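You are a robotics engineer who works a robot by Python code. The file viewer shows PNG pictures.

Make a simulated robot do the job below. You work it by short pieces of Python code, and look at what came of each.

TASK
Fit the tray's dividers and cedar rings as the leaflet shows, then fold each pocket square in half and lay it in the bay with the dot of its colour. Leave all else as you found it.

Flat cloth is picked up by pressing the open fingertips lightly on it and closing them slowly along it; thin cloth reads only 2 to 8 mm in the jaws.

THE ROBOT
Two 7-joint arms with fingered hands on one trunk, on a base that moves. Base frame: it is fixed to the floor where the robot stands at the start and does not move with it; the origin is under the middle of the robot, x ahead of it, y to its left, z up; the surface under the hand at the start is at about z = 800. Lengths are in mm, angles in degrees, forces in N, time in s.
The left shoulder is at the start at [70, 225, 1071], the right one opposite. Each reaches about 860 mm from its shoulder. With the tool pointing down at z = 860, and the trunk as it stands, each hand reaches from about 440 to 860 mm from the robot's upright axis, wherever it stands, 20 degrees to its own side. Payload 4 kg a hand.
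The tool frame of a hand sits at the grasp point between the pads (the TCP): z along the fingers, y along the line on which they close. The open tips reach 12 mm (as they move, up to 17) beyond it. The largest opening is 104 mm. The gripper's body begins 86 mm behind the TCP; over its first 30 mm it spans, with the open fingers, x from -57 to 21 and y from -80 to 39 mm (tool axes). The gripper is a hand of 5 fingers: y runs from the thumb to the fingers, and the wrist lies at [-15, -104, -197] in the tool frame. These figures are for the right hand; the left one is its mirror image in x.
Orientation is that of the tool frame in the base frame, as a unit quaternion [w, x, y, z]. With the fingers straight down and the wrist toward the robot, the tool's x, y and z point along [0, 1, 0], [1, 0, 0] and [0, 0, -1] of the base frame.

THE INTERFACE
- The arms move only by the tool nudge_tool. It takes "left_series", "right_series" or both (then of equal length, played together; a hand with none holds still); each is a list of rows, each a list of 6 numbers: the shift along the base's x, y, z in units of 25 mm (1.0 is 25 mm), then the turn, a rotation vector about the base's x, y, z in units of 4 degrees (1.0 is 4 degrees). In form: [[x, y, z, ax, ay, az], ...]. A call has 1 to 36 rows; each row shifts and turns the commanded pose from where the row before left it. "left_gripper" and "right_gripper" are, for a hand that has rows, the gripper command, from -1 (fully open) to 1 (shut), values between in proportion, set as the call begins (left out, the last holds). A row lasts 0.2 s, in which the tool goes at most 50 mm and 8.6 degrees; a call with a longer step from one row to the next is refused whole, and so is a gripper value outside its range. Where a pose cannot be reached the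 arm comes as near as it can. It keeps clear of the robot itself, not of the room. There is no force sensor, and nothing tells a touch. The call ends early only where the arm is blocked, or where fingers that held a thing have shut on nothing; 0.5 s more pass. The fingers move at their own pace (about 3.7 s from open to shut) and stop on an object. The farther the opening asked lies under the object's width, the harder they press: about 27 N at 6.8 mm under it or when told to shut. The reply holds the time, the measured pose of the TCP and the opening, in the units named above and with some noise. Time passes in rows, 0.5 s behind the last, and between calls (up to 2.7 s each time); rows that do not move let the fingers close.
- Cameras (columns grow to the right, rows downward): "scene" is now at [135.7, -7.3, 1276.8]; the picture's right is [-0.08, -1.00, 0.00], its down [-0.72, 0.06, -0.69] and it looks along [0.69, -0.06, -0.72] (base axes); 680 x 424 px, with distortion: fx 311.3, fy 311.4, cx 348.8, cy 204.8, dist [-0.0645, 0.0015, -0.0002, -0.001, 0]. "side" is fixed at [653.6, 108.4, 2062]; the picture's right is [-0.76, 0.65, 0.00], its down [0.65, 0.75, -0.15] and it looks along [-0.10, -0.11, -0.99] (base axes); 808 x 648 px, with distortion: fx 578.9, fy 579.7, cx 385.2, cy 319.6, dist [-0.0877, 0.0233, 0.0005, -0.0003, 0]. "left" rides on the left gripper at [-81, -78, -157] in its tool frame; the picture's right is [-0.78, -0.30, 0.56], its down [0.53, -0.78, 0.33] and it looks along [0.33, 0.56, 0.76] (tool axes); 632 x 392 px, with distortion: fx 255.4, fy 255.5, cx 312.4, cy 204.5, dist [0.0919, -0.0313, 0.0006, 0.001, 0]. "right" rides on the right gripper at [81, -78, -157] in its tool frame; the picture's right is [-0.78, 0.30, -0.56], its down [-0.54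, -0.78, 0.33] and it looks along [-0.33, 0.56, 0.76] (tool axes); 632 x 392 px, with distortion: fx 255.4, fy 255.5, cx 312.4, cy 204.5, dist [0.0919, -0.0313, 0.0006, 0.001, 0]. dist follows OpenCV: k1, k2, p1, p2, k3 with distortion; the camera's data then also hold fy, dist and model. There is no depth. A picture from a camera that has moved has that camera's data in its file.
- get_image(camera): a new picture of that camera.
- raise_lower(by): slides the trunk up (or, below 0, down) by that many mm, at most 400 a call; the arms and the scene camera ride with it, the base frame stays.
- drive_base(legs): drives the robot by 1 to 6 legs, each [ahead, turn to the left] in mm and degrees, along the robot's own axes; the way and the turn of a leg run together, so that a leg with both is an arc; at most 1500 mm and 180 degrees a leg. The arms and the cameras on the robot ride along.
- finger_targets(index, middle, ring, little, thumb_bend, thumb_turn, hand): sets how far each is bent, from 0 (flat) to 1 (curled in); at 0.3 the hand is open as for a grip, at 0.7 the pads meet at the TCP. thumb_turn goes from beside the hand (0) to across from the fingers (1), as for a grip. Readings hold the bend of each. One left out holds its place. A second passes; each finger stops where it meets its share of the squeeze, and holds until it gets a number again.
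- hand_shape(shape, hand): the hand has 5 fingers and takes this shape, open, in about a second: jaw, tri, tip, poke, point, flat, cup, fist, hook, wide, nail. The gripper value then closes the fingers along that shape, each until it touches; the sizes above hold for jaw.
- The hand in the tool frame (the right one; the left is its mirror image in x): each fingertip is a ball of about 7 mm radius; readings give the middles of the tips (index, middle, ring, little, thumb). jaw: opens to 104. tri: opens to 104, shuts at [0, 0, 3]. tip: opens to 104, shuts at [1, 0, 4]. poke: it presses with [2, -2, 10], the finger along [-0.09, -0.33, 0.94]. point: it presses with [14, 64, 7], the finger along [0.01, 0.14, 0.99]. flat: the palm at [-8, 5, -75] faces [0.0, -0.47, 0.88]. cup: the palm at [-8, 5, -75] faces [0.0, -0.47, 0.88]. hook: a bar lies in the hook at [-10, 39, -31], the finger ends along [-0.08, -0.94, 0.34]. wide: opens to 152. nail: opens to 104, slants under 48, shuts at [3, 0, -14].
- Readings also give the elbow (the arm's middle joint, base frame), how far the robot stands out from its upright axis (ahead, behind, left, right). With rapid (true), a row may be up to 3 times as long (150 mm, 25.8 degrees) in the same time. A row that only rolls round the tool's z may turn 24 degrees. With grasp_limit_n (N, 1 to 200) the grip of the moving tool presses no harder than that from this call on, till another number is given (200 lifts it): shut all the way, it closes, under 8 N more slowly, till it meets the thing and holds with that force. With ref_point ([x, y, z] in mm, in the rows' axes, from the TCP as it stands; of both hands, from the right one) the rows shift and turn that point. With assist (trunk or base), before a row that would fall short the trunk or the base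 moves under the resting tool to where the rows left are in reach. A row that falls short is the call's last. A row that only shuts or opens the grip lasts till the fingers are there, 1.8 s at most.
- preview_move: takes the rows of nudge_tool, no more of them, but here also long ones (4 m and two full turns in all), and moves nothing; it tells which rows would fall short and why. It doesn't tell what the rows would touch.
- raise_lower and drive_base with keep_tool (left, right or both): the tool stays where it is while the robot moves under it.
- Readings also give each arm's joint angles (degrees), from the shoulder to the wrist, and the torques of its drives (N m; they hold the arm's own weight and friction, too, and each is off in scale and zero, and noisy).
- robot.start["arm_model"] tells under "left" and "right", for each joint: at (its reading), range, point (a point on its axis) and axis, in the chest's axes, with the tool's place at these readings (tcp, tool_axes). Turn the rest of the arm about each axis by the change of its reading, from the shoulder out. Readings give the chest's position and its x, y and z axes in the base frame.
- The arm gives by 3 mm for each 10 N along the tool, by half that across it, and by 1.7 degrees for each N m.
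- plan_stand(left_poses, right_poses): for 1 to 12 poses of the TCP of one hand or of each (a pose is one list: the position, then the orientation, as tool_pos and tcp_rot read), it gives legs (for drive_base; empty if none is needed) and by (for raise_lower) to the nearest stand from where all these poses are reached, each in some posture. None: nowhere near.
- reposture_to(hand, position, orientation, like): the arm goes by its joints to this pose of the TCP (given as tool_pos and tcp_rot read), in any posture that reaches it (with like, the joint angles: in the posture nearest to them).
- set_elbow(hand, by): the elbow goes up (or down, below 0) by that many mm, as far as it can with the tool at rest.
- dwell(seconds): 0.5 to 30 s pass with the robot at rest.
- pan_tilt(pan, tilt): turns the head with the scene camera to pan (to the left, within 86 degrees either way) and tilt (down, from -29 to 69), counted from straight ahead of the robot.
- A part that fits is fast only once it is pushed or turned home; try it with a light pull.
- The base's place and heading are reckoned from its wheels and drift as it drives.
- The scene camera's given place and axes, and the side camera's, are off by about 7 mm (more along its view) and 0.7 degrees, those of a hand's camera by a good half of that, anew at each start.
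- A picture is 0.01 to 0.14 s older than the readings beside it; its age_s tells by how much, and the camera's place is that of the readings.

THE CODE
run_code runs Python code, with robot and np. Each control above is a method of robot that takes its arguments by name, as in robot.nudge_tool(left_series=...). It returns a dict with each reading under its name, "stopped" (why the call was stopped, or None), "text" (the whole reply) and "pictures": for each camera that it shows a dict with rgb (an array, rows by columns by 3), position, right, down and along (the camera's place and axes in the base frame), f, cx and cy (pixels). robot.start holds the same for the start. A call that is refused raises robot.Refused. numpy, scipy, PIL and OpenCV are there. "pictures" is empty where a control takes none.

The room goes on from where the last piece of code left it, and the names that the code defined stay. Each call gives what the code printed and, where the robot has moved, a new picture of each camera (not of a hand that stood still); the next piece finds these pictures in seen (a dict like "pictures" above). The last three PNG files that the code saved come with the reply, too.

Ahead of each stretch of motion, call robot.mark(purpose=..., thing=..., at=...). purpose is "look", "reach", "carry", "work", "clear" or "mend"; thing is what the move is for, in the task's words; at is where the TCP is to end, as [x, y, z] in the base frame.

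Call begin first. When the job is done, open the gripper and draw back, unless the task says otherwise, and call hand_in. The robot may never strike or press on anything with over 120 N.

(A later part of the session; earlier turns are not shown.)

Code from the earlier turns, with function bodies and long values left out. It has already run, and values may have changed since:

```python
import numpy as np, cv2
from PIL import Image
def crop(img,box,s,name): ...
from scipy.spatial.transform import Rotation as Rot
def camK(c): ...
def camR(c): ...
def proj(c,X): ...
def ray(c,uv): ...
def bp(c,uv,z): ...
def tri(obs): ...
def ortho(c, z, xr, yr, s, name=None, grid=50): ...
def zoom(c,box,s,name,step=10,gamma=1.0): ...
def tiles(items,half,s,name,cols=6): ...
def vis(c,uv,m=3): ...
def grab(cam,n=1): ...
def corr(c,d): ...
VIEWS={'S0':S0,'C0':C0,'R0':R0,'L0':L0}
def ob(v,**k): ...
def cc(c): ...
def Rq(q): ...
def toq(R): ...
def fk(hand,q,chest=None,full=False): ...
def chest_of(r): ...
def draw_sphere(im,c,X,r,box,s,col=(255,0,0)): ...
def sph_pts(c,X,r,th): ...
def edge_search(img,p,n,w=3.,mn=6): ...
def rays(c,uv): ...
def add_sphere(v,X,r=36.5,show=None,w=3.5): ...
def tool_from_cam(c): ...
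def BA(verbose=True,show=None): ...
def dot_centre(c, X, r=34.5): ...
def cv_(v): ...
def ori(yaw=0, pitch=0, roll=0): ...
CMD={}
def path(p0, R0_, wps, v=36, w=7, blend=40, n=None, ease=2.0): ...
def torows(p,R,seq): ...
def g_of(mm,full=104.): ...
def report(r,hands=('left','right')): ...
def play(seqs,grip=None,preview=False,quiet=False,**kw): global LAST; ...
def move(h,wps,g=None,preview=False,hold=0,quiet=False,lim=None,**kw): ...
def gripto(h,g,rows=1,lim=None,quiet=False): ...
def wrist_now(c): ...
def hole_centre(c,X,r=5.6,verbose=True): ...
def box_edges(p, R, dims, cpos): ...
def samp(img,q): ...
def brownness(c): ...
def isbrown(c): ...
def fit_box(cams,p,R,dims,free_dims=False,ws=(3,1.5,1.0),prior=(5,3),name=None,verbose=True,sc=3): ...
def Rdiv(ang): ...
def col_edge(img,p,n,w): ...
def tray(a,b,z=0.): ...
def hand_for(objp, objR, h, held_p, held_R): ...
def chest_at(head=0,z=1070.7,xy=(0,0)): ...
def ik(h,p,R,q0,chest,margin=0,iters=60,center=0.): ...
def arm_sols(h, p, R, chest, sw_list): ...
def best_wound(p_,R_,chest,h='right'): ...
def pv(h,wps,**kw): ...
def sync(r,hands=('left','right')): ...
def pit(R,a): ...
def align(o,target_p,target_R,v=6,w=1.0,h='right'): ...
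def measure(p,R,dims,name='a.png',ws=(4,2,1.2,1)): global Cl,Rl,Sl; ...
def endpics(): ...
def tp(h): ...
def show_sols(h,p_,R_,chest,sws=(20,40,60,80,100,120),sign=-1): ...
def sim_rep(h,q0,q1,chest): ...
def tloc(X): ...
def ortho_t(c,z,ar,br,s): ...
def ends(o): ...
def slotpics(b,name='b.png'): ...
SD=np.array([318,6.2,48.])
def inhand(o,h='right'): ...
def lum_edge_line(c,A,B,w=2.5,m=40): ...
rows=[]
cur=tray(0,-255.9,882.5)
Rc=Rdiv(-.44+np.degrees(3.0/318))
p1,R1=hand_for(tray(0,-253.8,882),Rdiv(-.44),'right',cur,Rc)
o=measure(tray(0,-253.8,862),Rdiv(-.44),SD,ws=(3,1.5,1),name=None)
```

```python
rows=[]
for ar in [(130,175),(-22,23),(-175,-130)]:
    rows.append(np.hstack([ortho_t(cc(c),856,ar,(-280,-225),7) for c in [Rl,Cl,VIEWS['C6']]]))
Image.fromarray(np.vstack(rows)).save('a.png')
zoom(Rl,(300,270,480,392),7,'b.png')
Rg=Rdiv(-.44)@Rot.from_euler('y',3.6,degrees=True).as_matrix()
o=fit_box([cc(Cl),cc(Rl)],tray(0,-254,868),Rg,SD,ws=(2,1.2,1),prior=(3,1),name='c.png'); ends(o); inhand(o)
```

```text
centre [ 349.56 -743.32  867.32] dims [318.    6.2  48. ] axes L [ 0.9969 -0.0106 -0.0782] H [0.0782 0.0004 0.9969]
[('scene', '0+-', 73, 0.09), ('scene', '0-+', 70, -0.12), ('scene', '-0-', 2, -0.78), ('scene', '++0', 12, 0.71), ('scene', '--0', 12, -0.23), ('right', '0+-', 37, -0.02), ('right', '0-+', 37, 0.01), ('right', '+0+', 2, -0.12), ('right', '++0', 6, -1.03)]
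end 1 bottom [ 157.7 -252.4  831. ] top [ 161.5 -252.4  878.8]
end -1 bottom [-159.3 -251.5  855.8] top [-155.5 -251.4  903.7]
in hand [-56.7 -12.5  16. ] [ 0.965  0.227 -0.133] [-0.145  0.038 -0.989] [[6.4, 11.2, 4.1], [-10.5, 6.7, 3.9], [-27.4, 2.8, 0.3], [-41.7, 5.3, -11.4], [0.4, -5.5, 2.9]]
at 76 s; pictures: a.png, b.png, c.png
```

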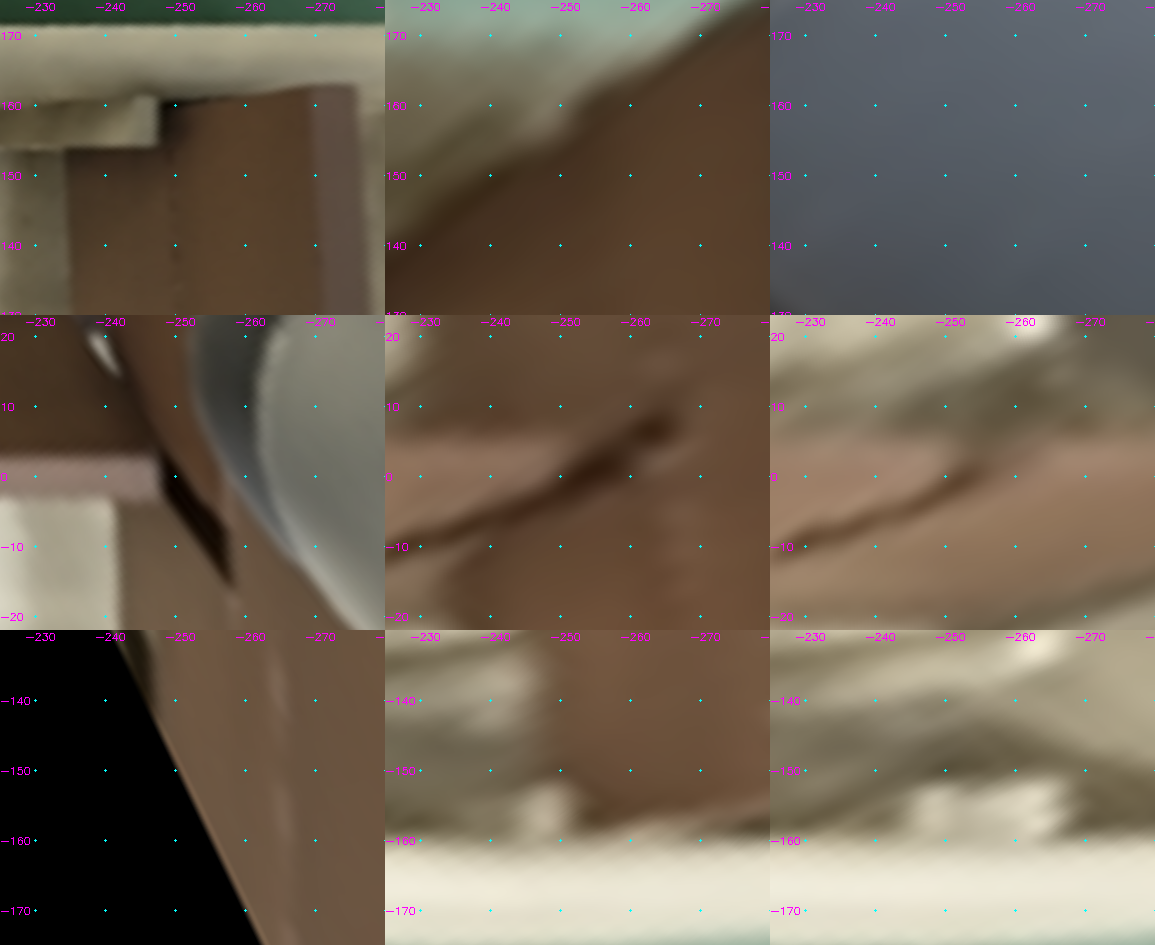

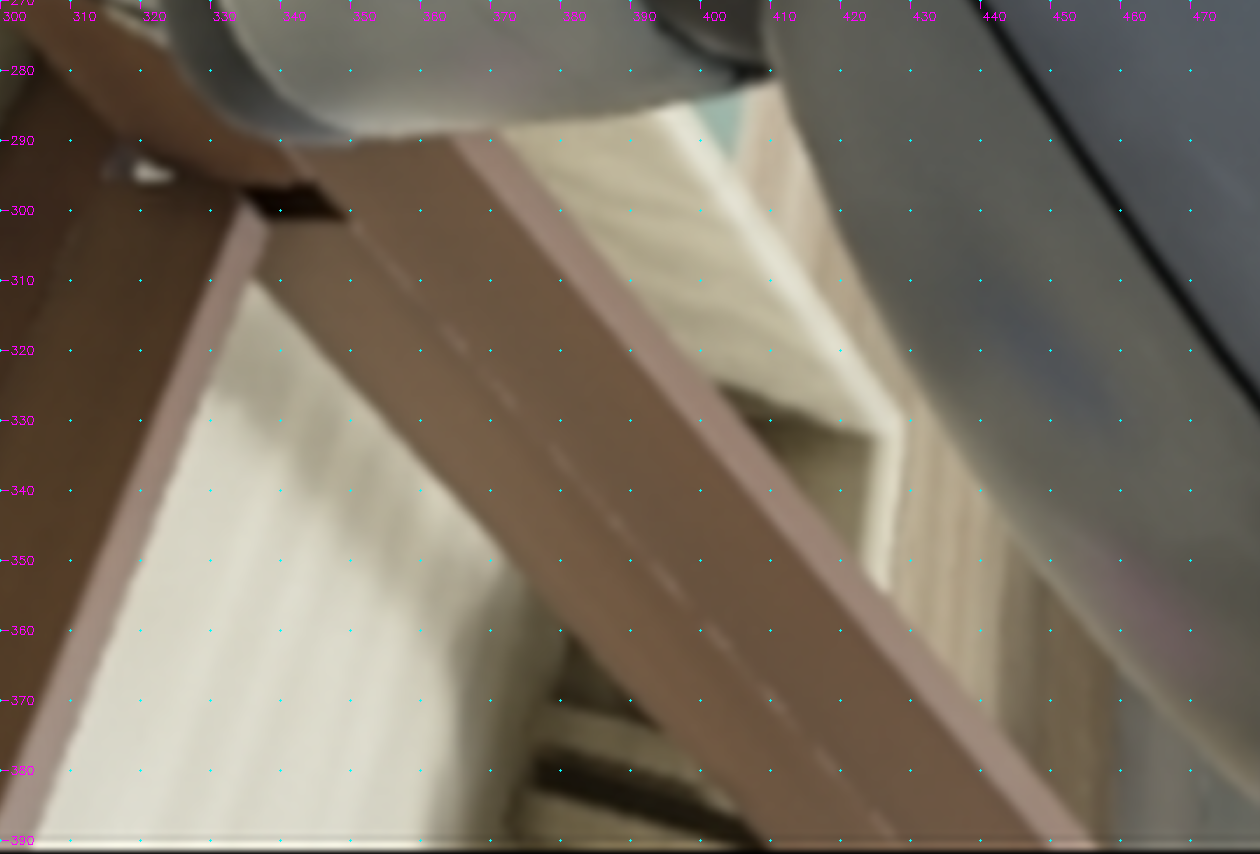

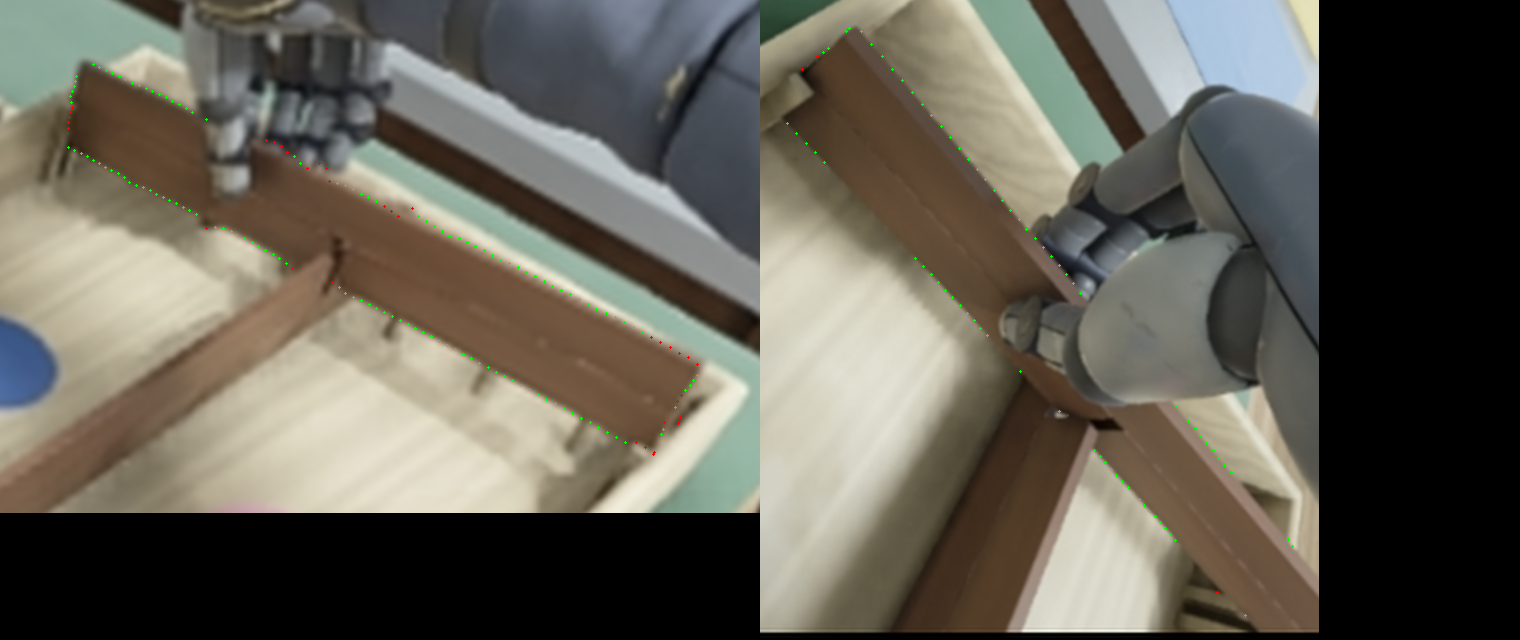

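```python
robot.mark(purpose='mend',thing='second cross divider',at=[409,-744,869])
pc,Rc=o[0],o[1]; far=pc+Rc[:,0]*159
D=Rot.from_euler('z',np.degrees(3.2/318),degrees=True)
pa=far+D.apply(pc-far)+[0,-.6,0]; Ra=D.as_matrix()@Rc
w1=hand_for(pa,Ra,'right',pc,Rc)
pb=pa.copy(); pb[2]=866; pb[0]=tray(0,-254)[0]
ang=np.degrees(np.arctan2(Ra[1,0],Ra[0,0]))
w2=hand_for(pb,Rdiv(ang)@Rot.from_euler('y',-.5,degrees=True).as_matrix(),'right',pc,Rc)
s=path(*CMD['right'],[w1],v=1,w=.3)+path(*w1,[w2],v=2,w=1)
play({'right':s})
Rl=grab('right',6); Cl=grab('scene',10); Sl=grab('side',4)
o=fit_box([cc(Cl),cc(Rl)],tray(0,-254,866),Rdiv(-.44),SD,ws=(4,2,1.2,1),prior=(3,1.5),name='c.png'); ends(o); inhand(o); slotpics(-254)
```

```text
right pos [ 408.7 -744.4  875.2] err [ 0.6 -0.9  0.2] roterr [-0.1  0.4  0.2] open 0.0 q [30.2, 86.6, -39.6, 76.9, 48.5, -73.6, 73.2]
t 78.8 stopped None chest [0.7, 0.0, 1141.6]
centre [ 348.71 -745.37  869.78] dims [318.    6.2  48. ] axes L [ 0.9979 -0.0074 -0.065 ] H [ 0.0648 -0.018   0.9977]
[('scene', '0+-', 66, 0.1), ('scene', '0-+', 72, -0.12), ('scene', '-0-', 2, -0.27), ('scene', '++0', 11, 0.4), ('scene', '--0', 11, 0.23), ('right', '0+-', 40, -0.02), ('right', '0-+', 38, 0.02), ('right', '+0+', 2, 0.3), ('right', '++0', 6, -0.11)]
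end 1 bottom [ 157.4 -253.5  835.5] top [ 160.5 -254.3  883.4]
end -1 bottom [-160.  -253.6  856.2] top [-156.8 -254.4  904.1]
in hand [-57.8 -12.3  12.7] [ 0.972  0.226 -0.062] [-0.081  0.074 -0.994] [[5.1, 9.5, 4.0], [-10.5, 6.7, 3.9], [-27.6, 2.7, -0.8], [-41.7, 5.3, -11.4], [-0.4, -7.4, 2.9]]
at 79 s; pictures: scene, right, side, c.png, b.png
```

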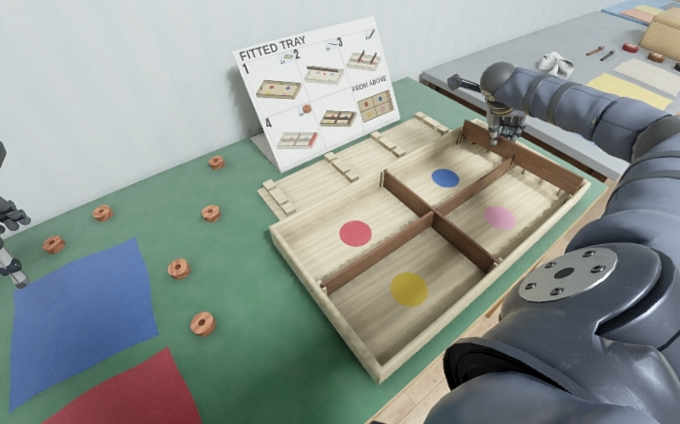

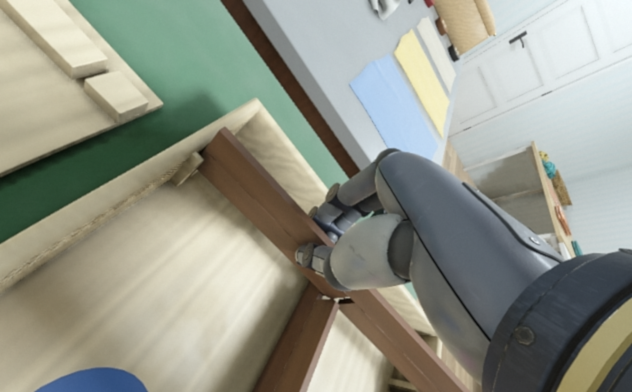

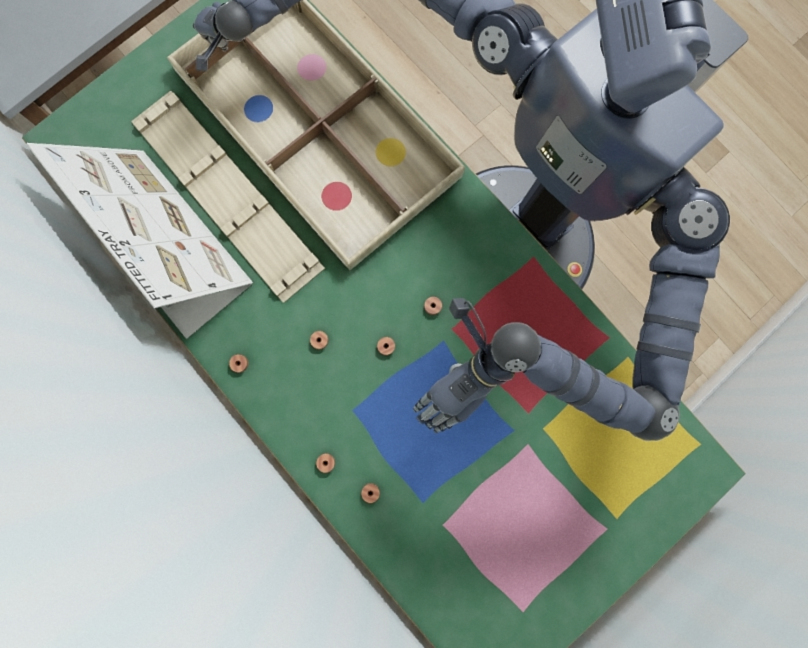

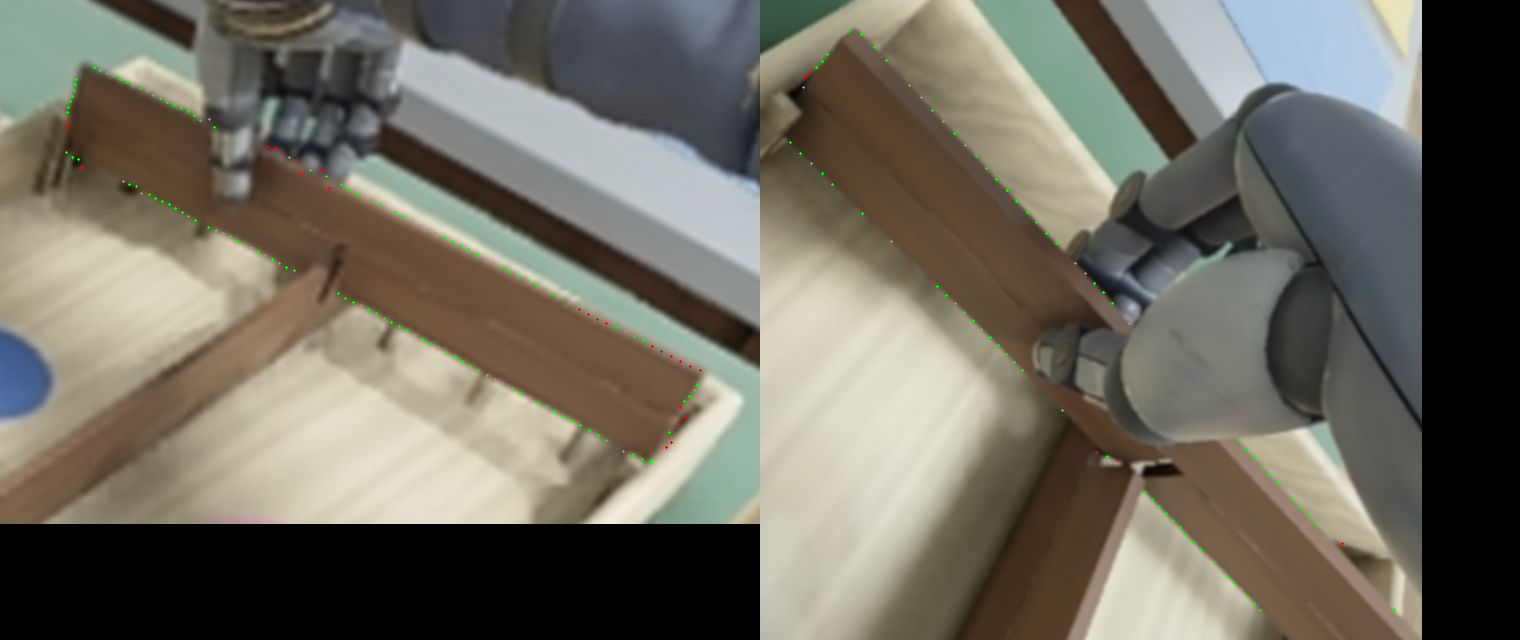

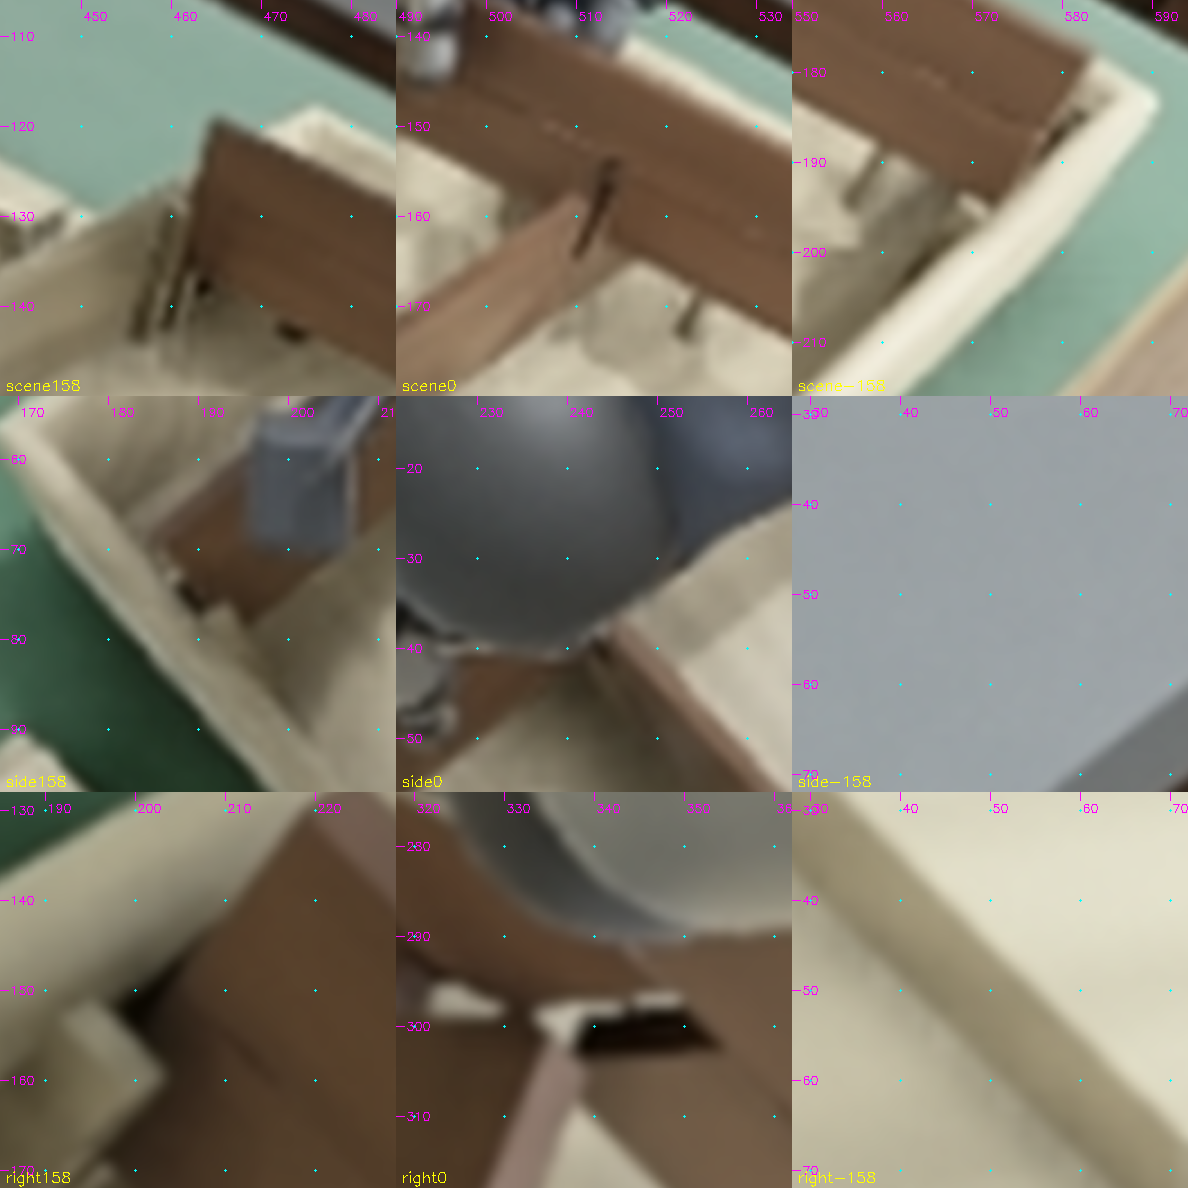

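```python
p1=CMD['right'][0].copy()
move('right',[(p1+[3.0,0,5],None)],v=1.5)
def meas2(p,R,name='c.png',ws=(5,3,2,1.2,1)):
    global Rl,Cl,Sl
    Rl=grab('right',6); Cl=grab('scene',10); Sl=grab('side',4)
    o=fit_box([cc(Cl),cc(Rl)],p,R,SD,ws=ws,prior=(3,1.5),name=name); ends(o); inhand(o); slotpics(-254); return o
o=meas2(tray(0,-254,872),Rdiv(-.44)@Rot.from_euler('y',2,degrees=True).as_matrix(),None)
```

```text
right pos [ 409.4 -745.1  880.1] err [-1.7 -1.6  0.1] roterr [-0.1  0.4  0.1] open 0.0 q [30.8, 86.4, -39.2, 76.7, 48.3, -74.4, 72.6]
t 80.3 stopped None chest [0.1, -0.2, 1141.6]
centre [ 349.18 -746.52  872.83] dims [318.    6.2  48. ] axes L [ 0.9994  0.0011 -0.0342] H [ 0.0342 -0.0317  0.9989]
[('scene', '0+-', 63, 0.23), ('scene', '0-+', 71, -0.23), ('scene', '-0-', 2, -0.76), ('scene', '++0', 12, 0.45), ('scene', '--0', 11, -0.04), ('right', '0+-', 39, -0.03), ('right', '0-+', 36, 0.06), ('right', '+0+', 2, 0.33), ('right', '++0', 11, -0.32)]
end 1 bottom [ 158.8 -253.   843.4] top [ 160.5 -254.5  891.4]
end -1 bottom [-159.  -255.8  854.3] top [-157.3 -257.3  902.2]
in hand [-58.  -11.8  14.6] [ 0.972  0.217 -0.093] [-0.113  0.081 -0.99 ] [[5.1, 9.5, 4.0], [-10.5, 6.7, 3.9], [-28.2, 4.1, 0.4], [-41.7, 5.3, -11.4], [-0.4, -7.4, 2.9]]
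at 80 s; pictures: scene, right, side, b.png
```

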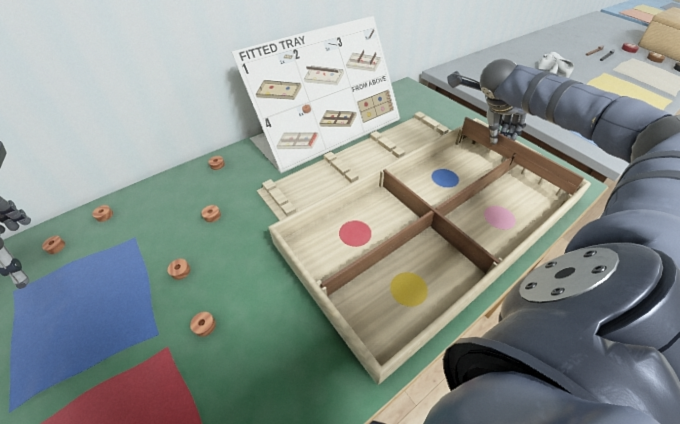

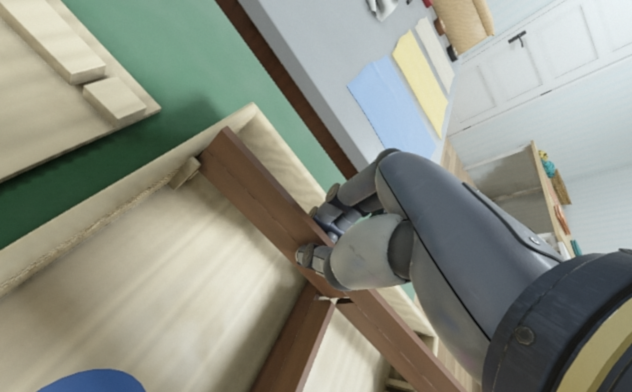

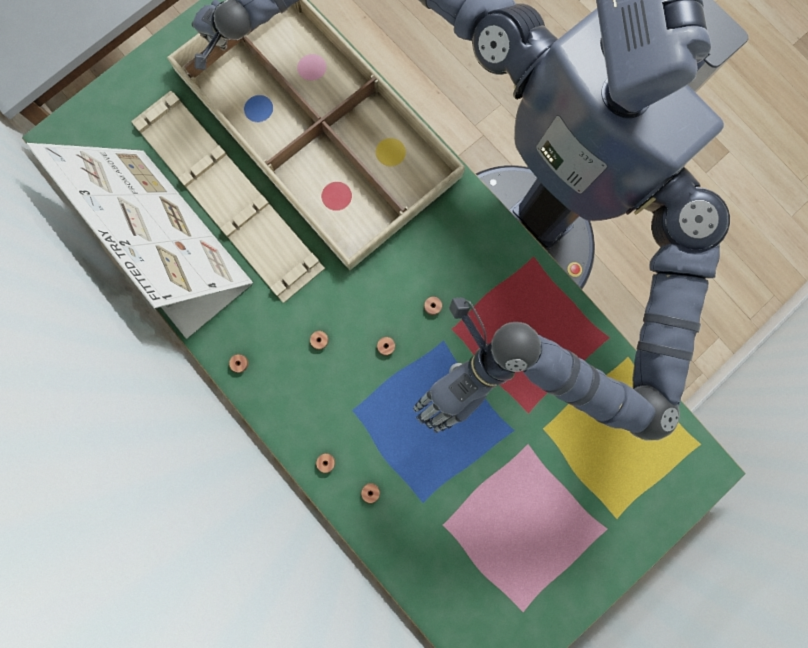

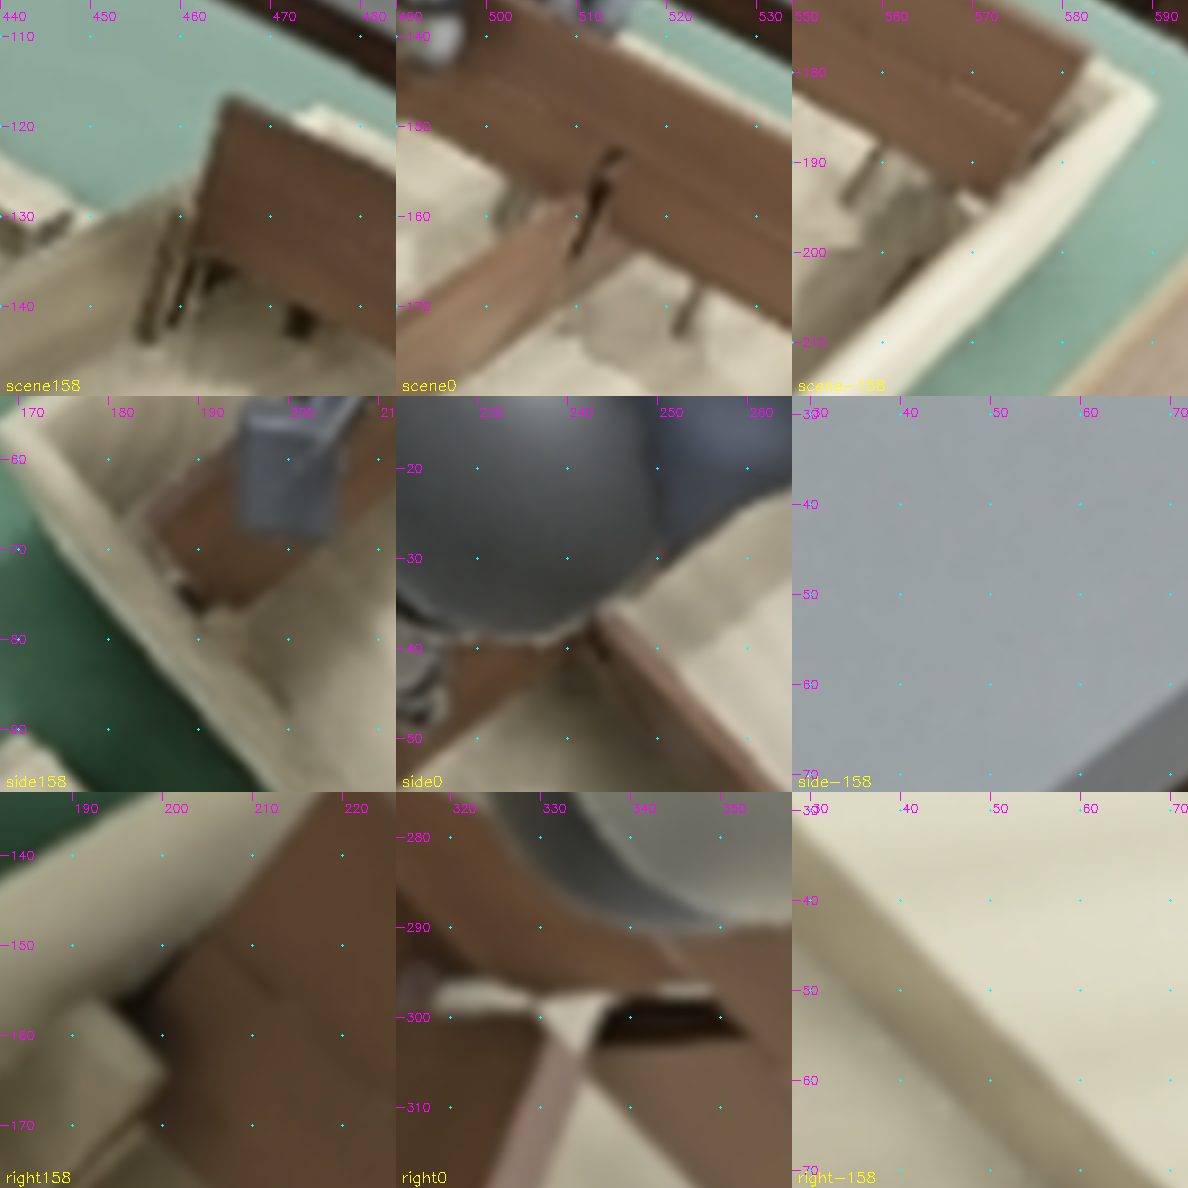

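```python
zoom(Rl,(350,330,440,392),12,'a.png')
ims=[ortho_t(cc(Rl),z,(-175,-100),(-280,-225),8) for z in (808,856)]+[ortho_t(cc(Cl),856,(-175,-100),(-280,-225),8),ortho_t(cc(VIEWS['C6']),856,(-175,-100),(-280,-225),8)]
Image.fromarray(np.hstack(ims)).save('b.png')
print(tloc(cc(Rl)['position']),tloc(cc(Cl)['position']))
```

```text
[ 139.9083473  -144.30987874 1021.15923829] [-231.98016161  432.02301005 1339.34608289]
at 80 s; pictures: a.png, b.png
```

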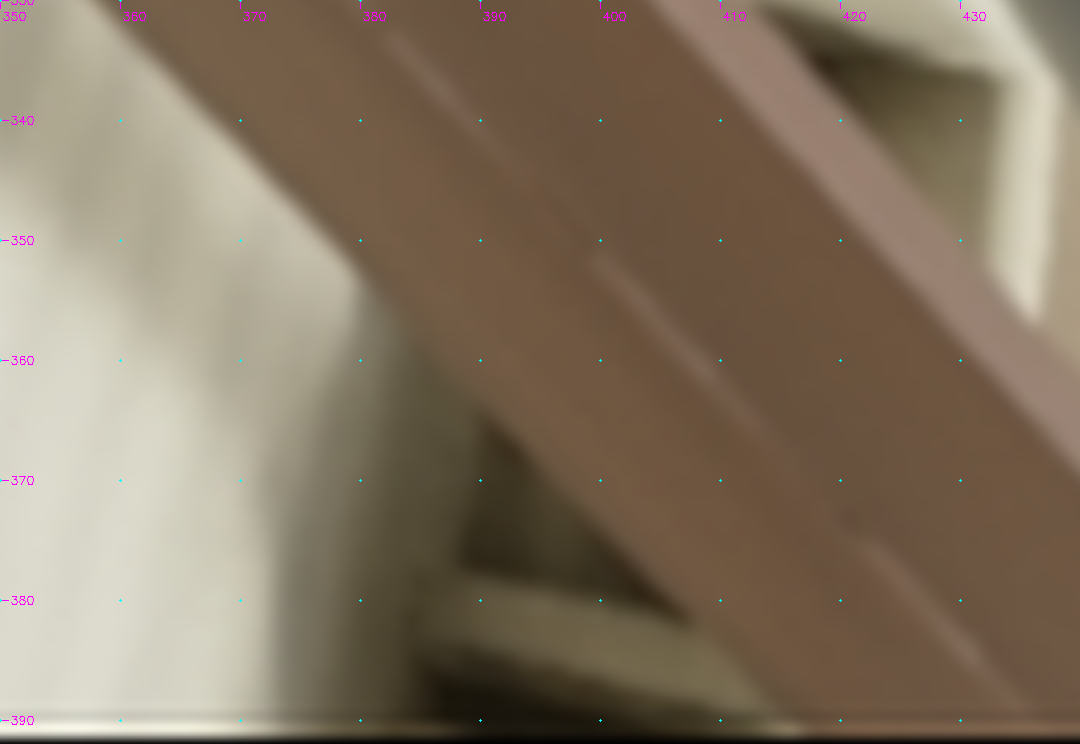

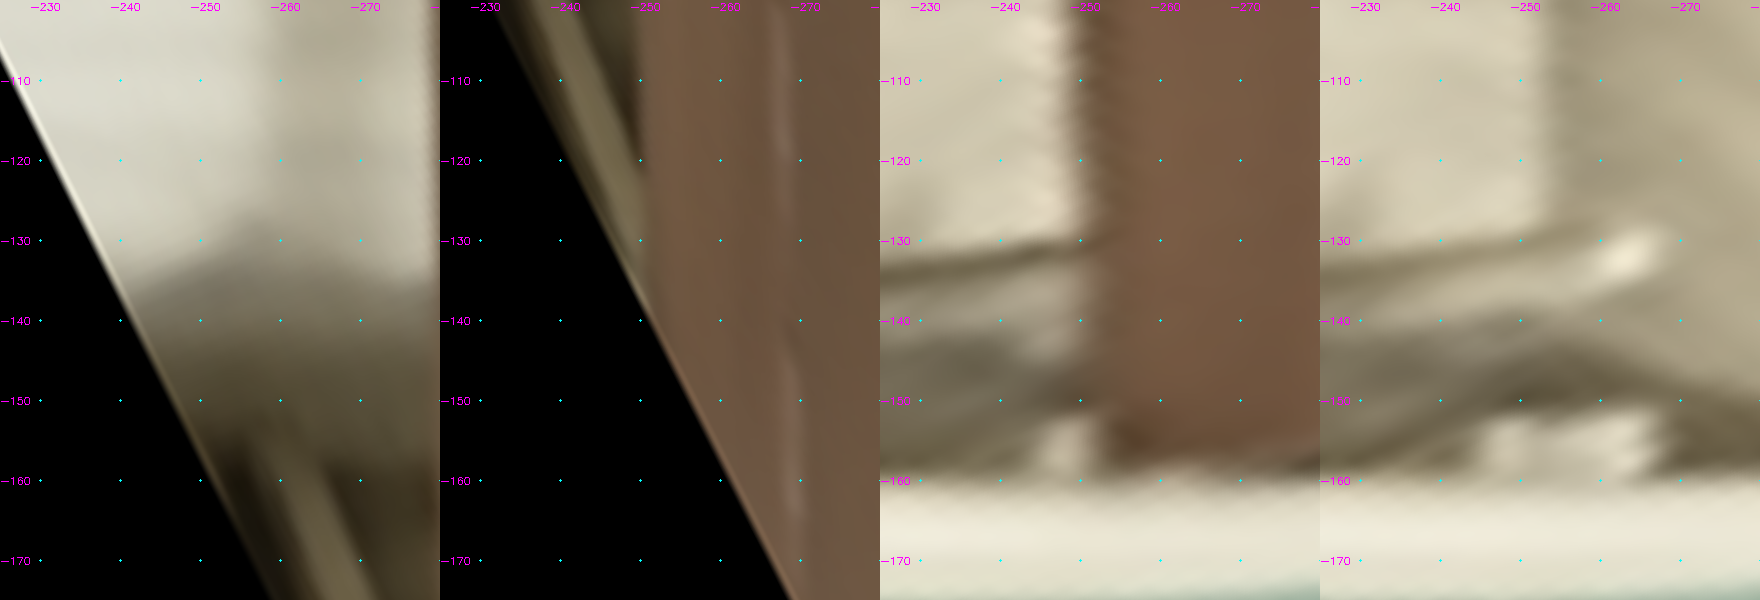

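```python
pc,Rc=o[0],o[1]; far=pc+Rc[:,0]*159
D=Rot.from_euler('z',-np.degrees(2.3/318),degrees=True)
pa=far+D.apply(pc-far); Ra=D.as_matrix()@Rc
w1=hand_for(pa,Ra,'right',pc,Rc)
D2=Rot.from_euler('y',-2.6,degrees=True); fp=far-Rc[:,2]*12
w2=hand_for(fp+D2.apply(pa-fp)+[0.5,0,1.5],D2.as_matrix()@Ra,'right',pc,Rc)
s=path(*CMD['right'],[w1],v=1,w=.3)+path(*w1,[w2],v=2,w=.8)
play({'right':s})
o=meas2(tray(0,-254,868),Rdiv(-.44)@Rot.from_euler('y',.5,degrees=True).as_matrix(),None)
```

```text
right pos [ 409.7 -744.4  877.7] err [-0.9 -1.6  0.6] roterr [-0.2  0.1  0. ] open 0.0 q [28.9, 88.4, -40.1, 78.4, 49.8, -70.9, 76.7]
t 82.2 stopped None chest [-0.1, -0.2, 1141.6]
centre [ 349.99 -745.45  865.08] dims [318.    6.2  48. ] axes L [ 0.9984 -0.007   0.0566] H [-0.0567 -0.0199  0.9982]
[('scene', '0+-', 60, 0.15), ('scene', '0-+', 72, -0.27), ('scene', '-0-', 2, -0.37), ('scene', '++0', 12, 0.34), ('scene', '--0', 7, 0.52), ('right', '0+-', 39, -0.04), ('right', '0-+', 22, 0.07), ('right', '+0+', 2, 0.27), ('right', '++0', 12, -0.02)]
end 1 bottom [ 161.6 -253.4  850.1] top [ 158.9 -254.4  898. ]
end -1 bottom [-155.8 -253.7  832.1] top [-158.6 -254.6  880. ]
in hand [-57.7 -11.8  16.9] [ 0.967  0.219 -0.133] [-0.15   0.061 -0.987] [[5.1, 9.5, 4.0], [-10.5, 6.7, 3.9], [-28.2, 4.1, 0.4], [-41.7, 5.3, -11.4], [-0.9, -7.1, 2.9]]
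at 82 s; pictures: scene, side, b.png
```

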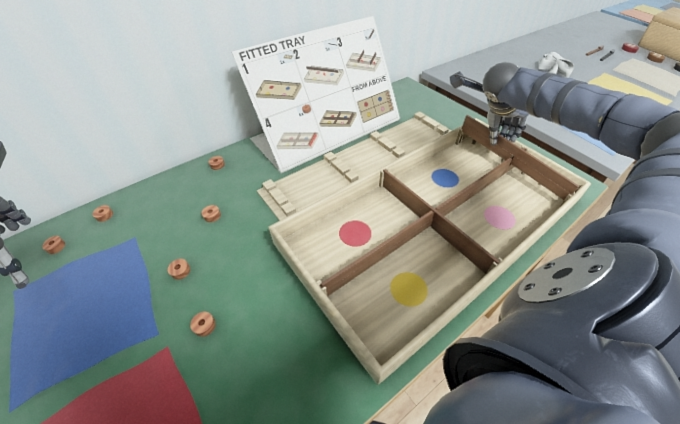

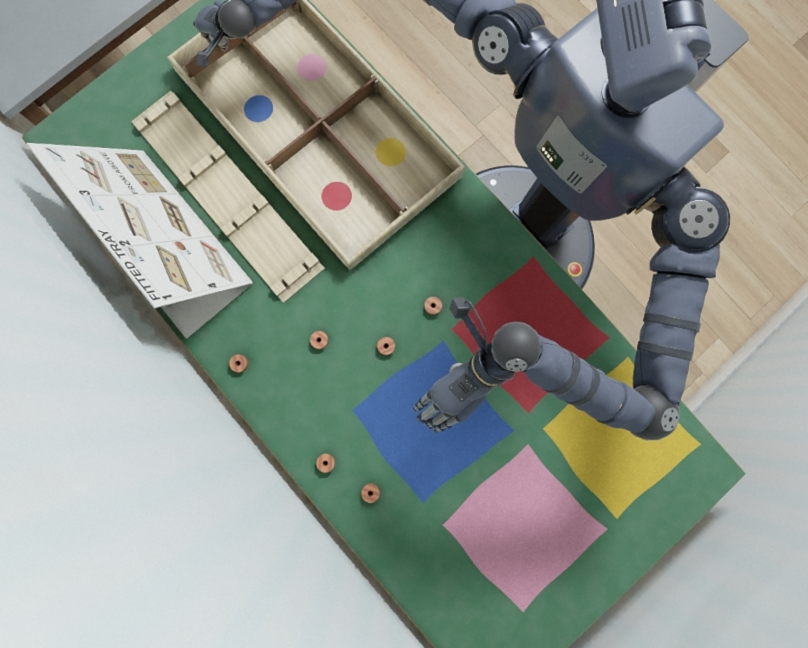

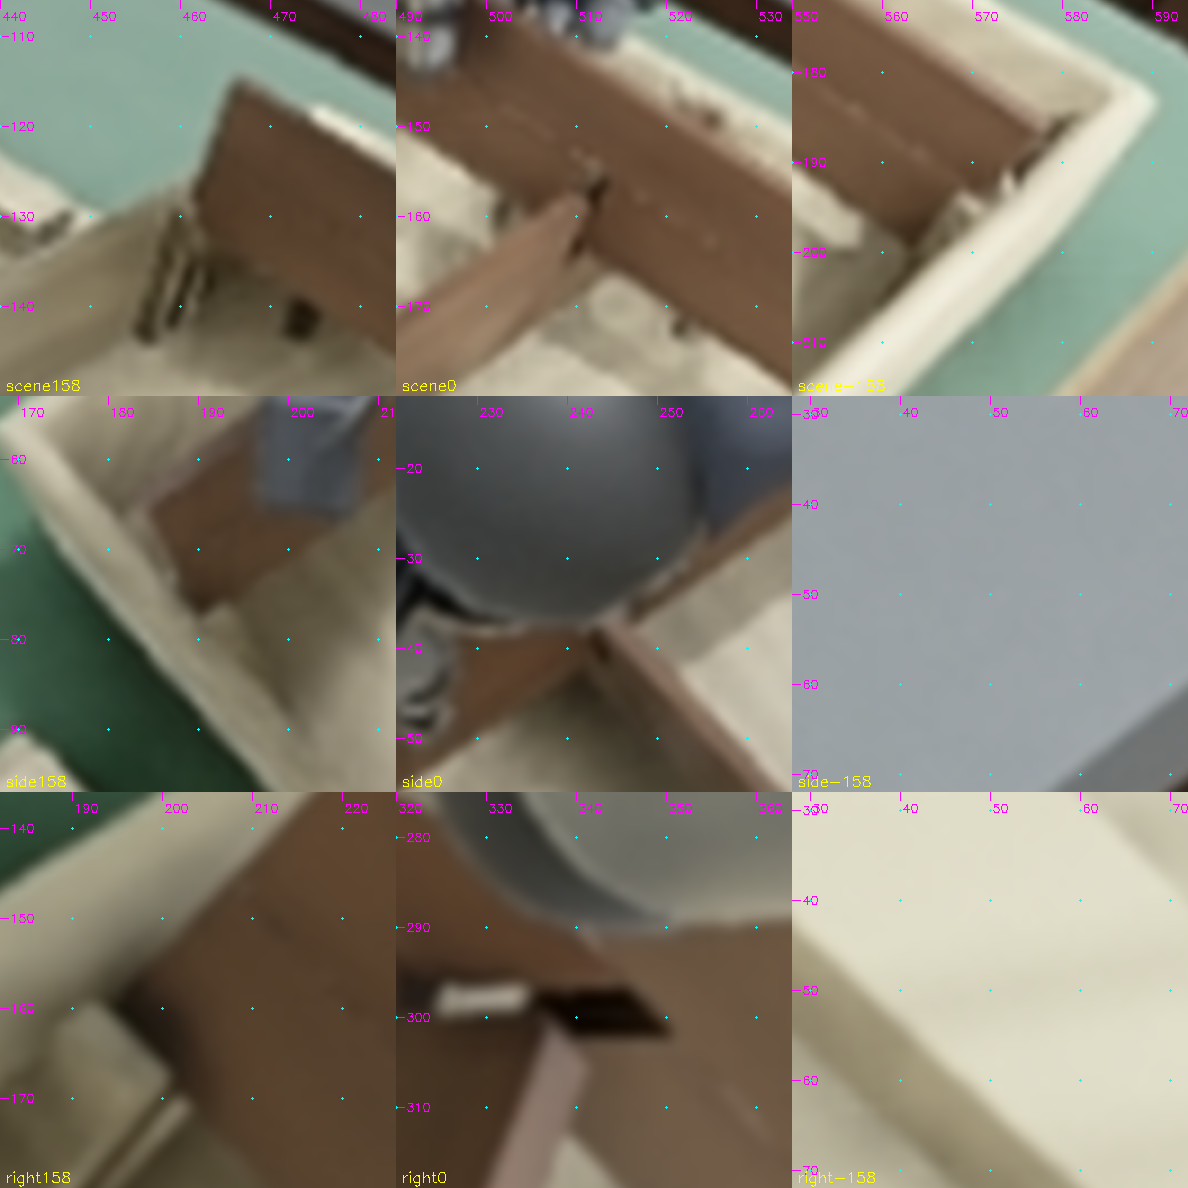

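```python
robot.mark(purpose='work',thing='second cross divider',at=[409,-744,840])
pc,Rc=o[0],o[1]
w1=hand_for(tray(.2,-253.9,853),Rdiv(-.44)@Rot.from_euler('x',.7,degrees=True).as_matrix(),'right',pc,Rc)
move('right',[w1,(w1[0]-[0,0,25.5],None)],v=4.5,w=1.2,blend=3)
o=meas2(tray(0,-254,832),Rdiv(-.44),None,ws=(3,2,1.2,1))
```

```text
right pos [ 409.9 -744.3  840.9] err [ 0.1 -1.7  4.8] roterr [-0.5 -0.1  0.1] open 0.0 q [28.3, 83.4, -40.8, 74.7, 45.2, -71.3, 76.2]
t 84.8 stopped None chest [-0.4, 0.8, 1141.7]
centre [ 344.28 -744.49  832.83] dims [318.    6.2  48. ] axes L [ 1.     -0.0029  0.0048] H [-0.0049 -0.0125  0.9999]
[('scene', '0+-', 70, 0.13), ('scene', '0-+', 67, -0.73), ('scene', '+0+', 2, 1.17), ('scene', '++0', 12, -0.04), ('right', '0+-', 42, -0.03), ('right', '0-+', 25, 0.05), ('right', '++0', 12, -0.04)]
end 1 bottom [ 154.9 -252.1  809.6] top [ 154.7 -252.7  857.6]
end -1 bottom [-163.1 -253.6  808.1] top [-163.3 -254.2  856.1]
in hand [-62.9 -13.8  16.2] [ 0.967  0.215 -0.134] [-0.151  0.068 -0.986] [[5.8, 8.4, 4.0], [-10.5, 6.7, 3.9], [-28.2, 4.1, 0.4], [-41.7, 5.3, -11.4], [-0.1, -7.7, 3.4]]
at 85 s; pictures: scene, right, side, b.png
```

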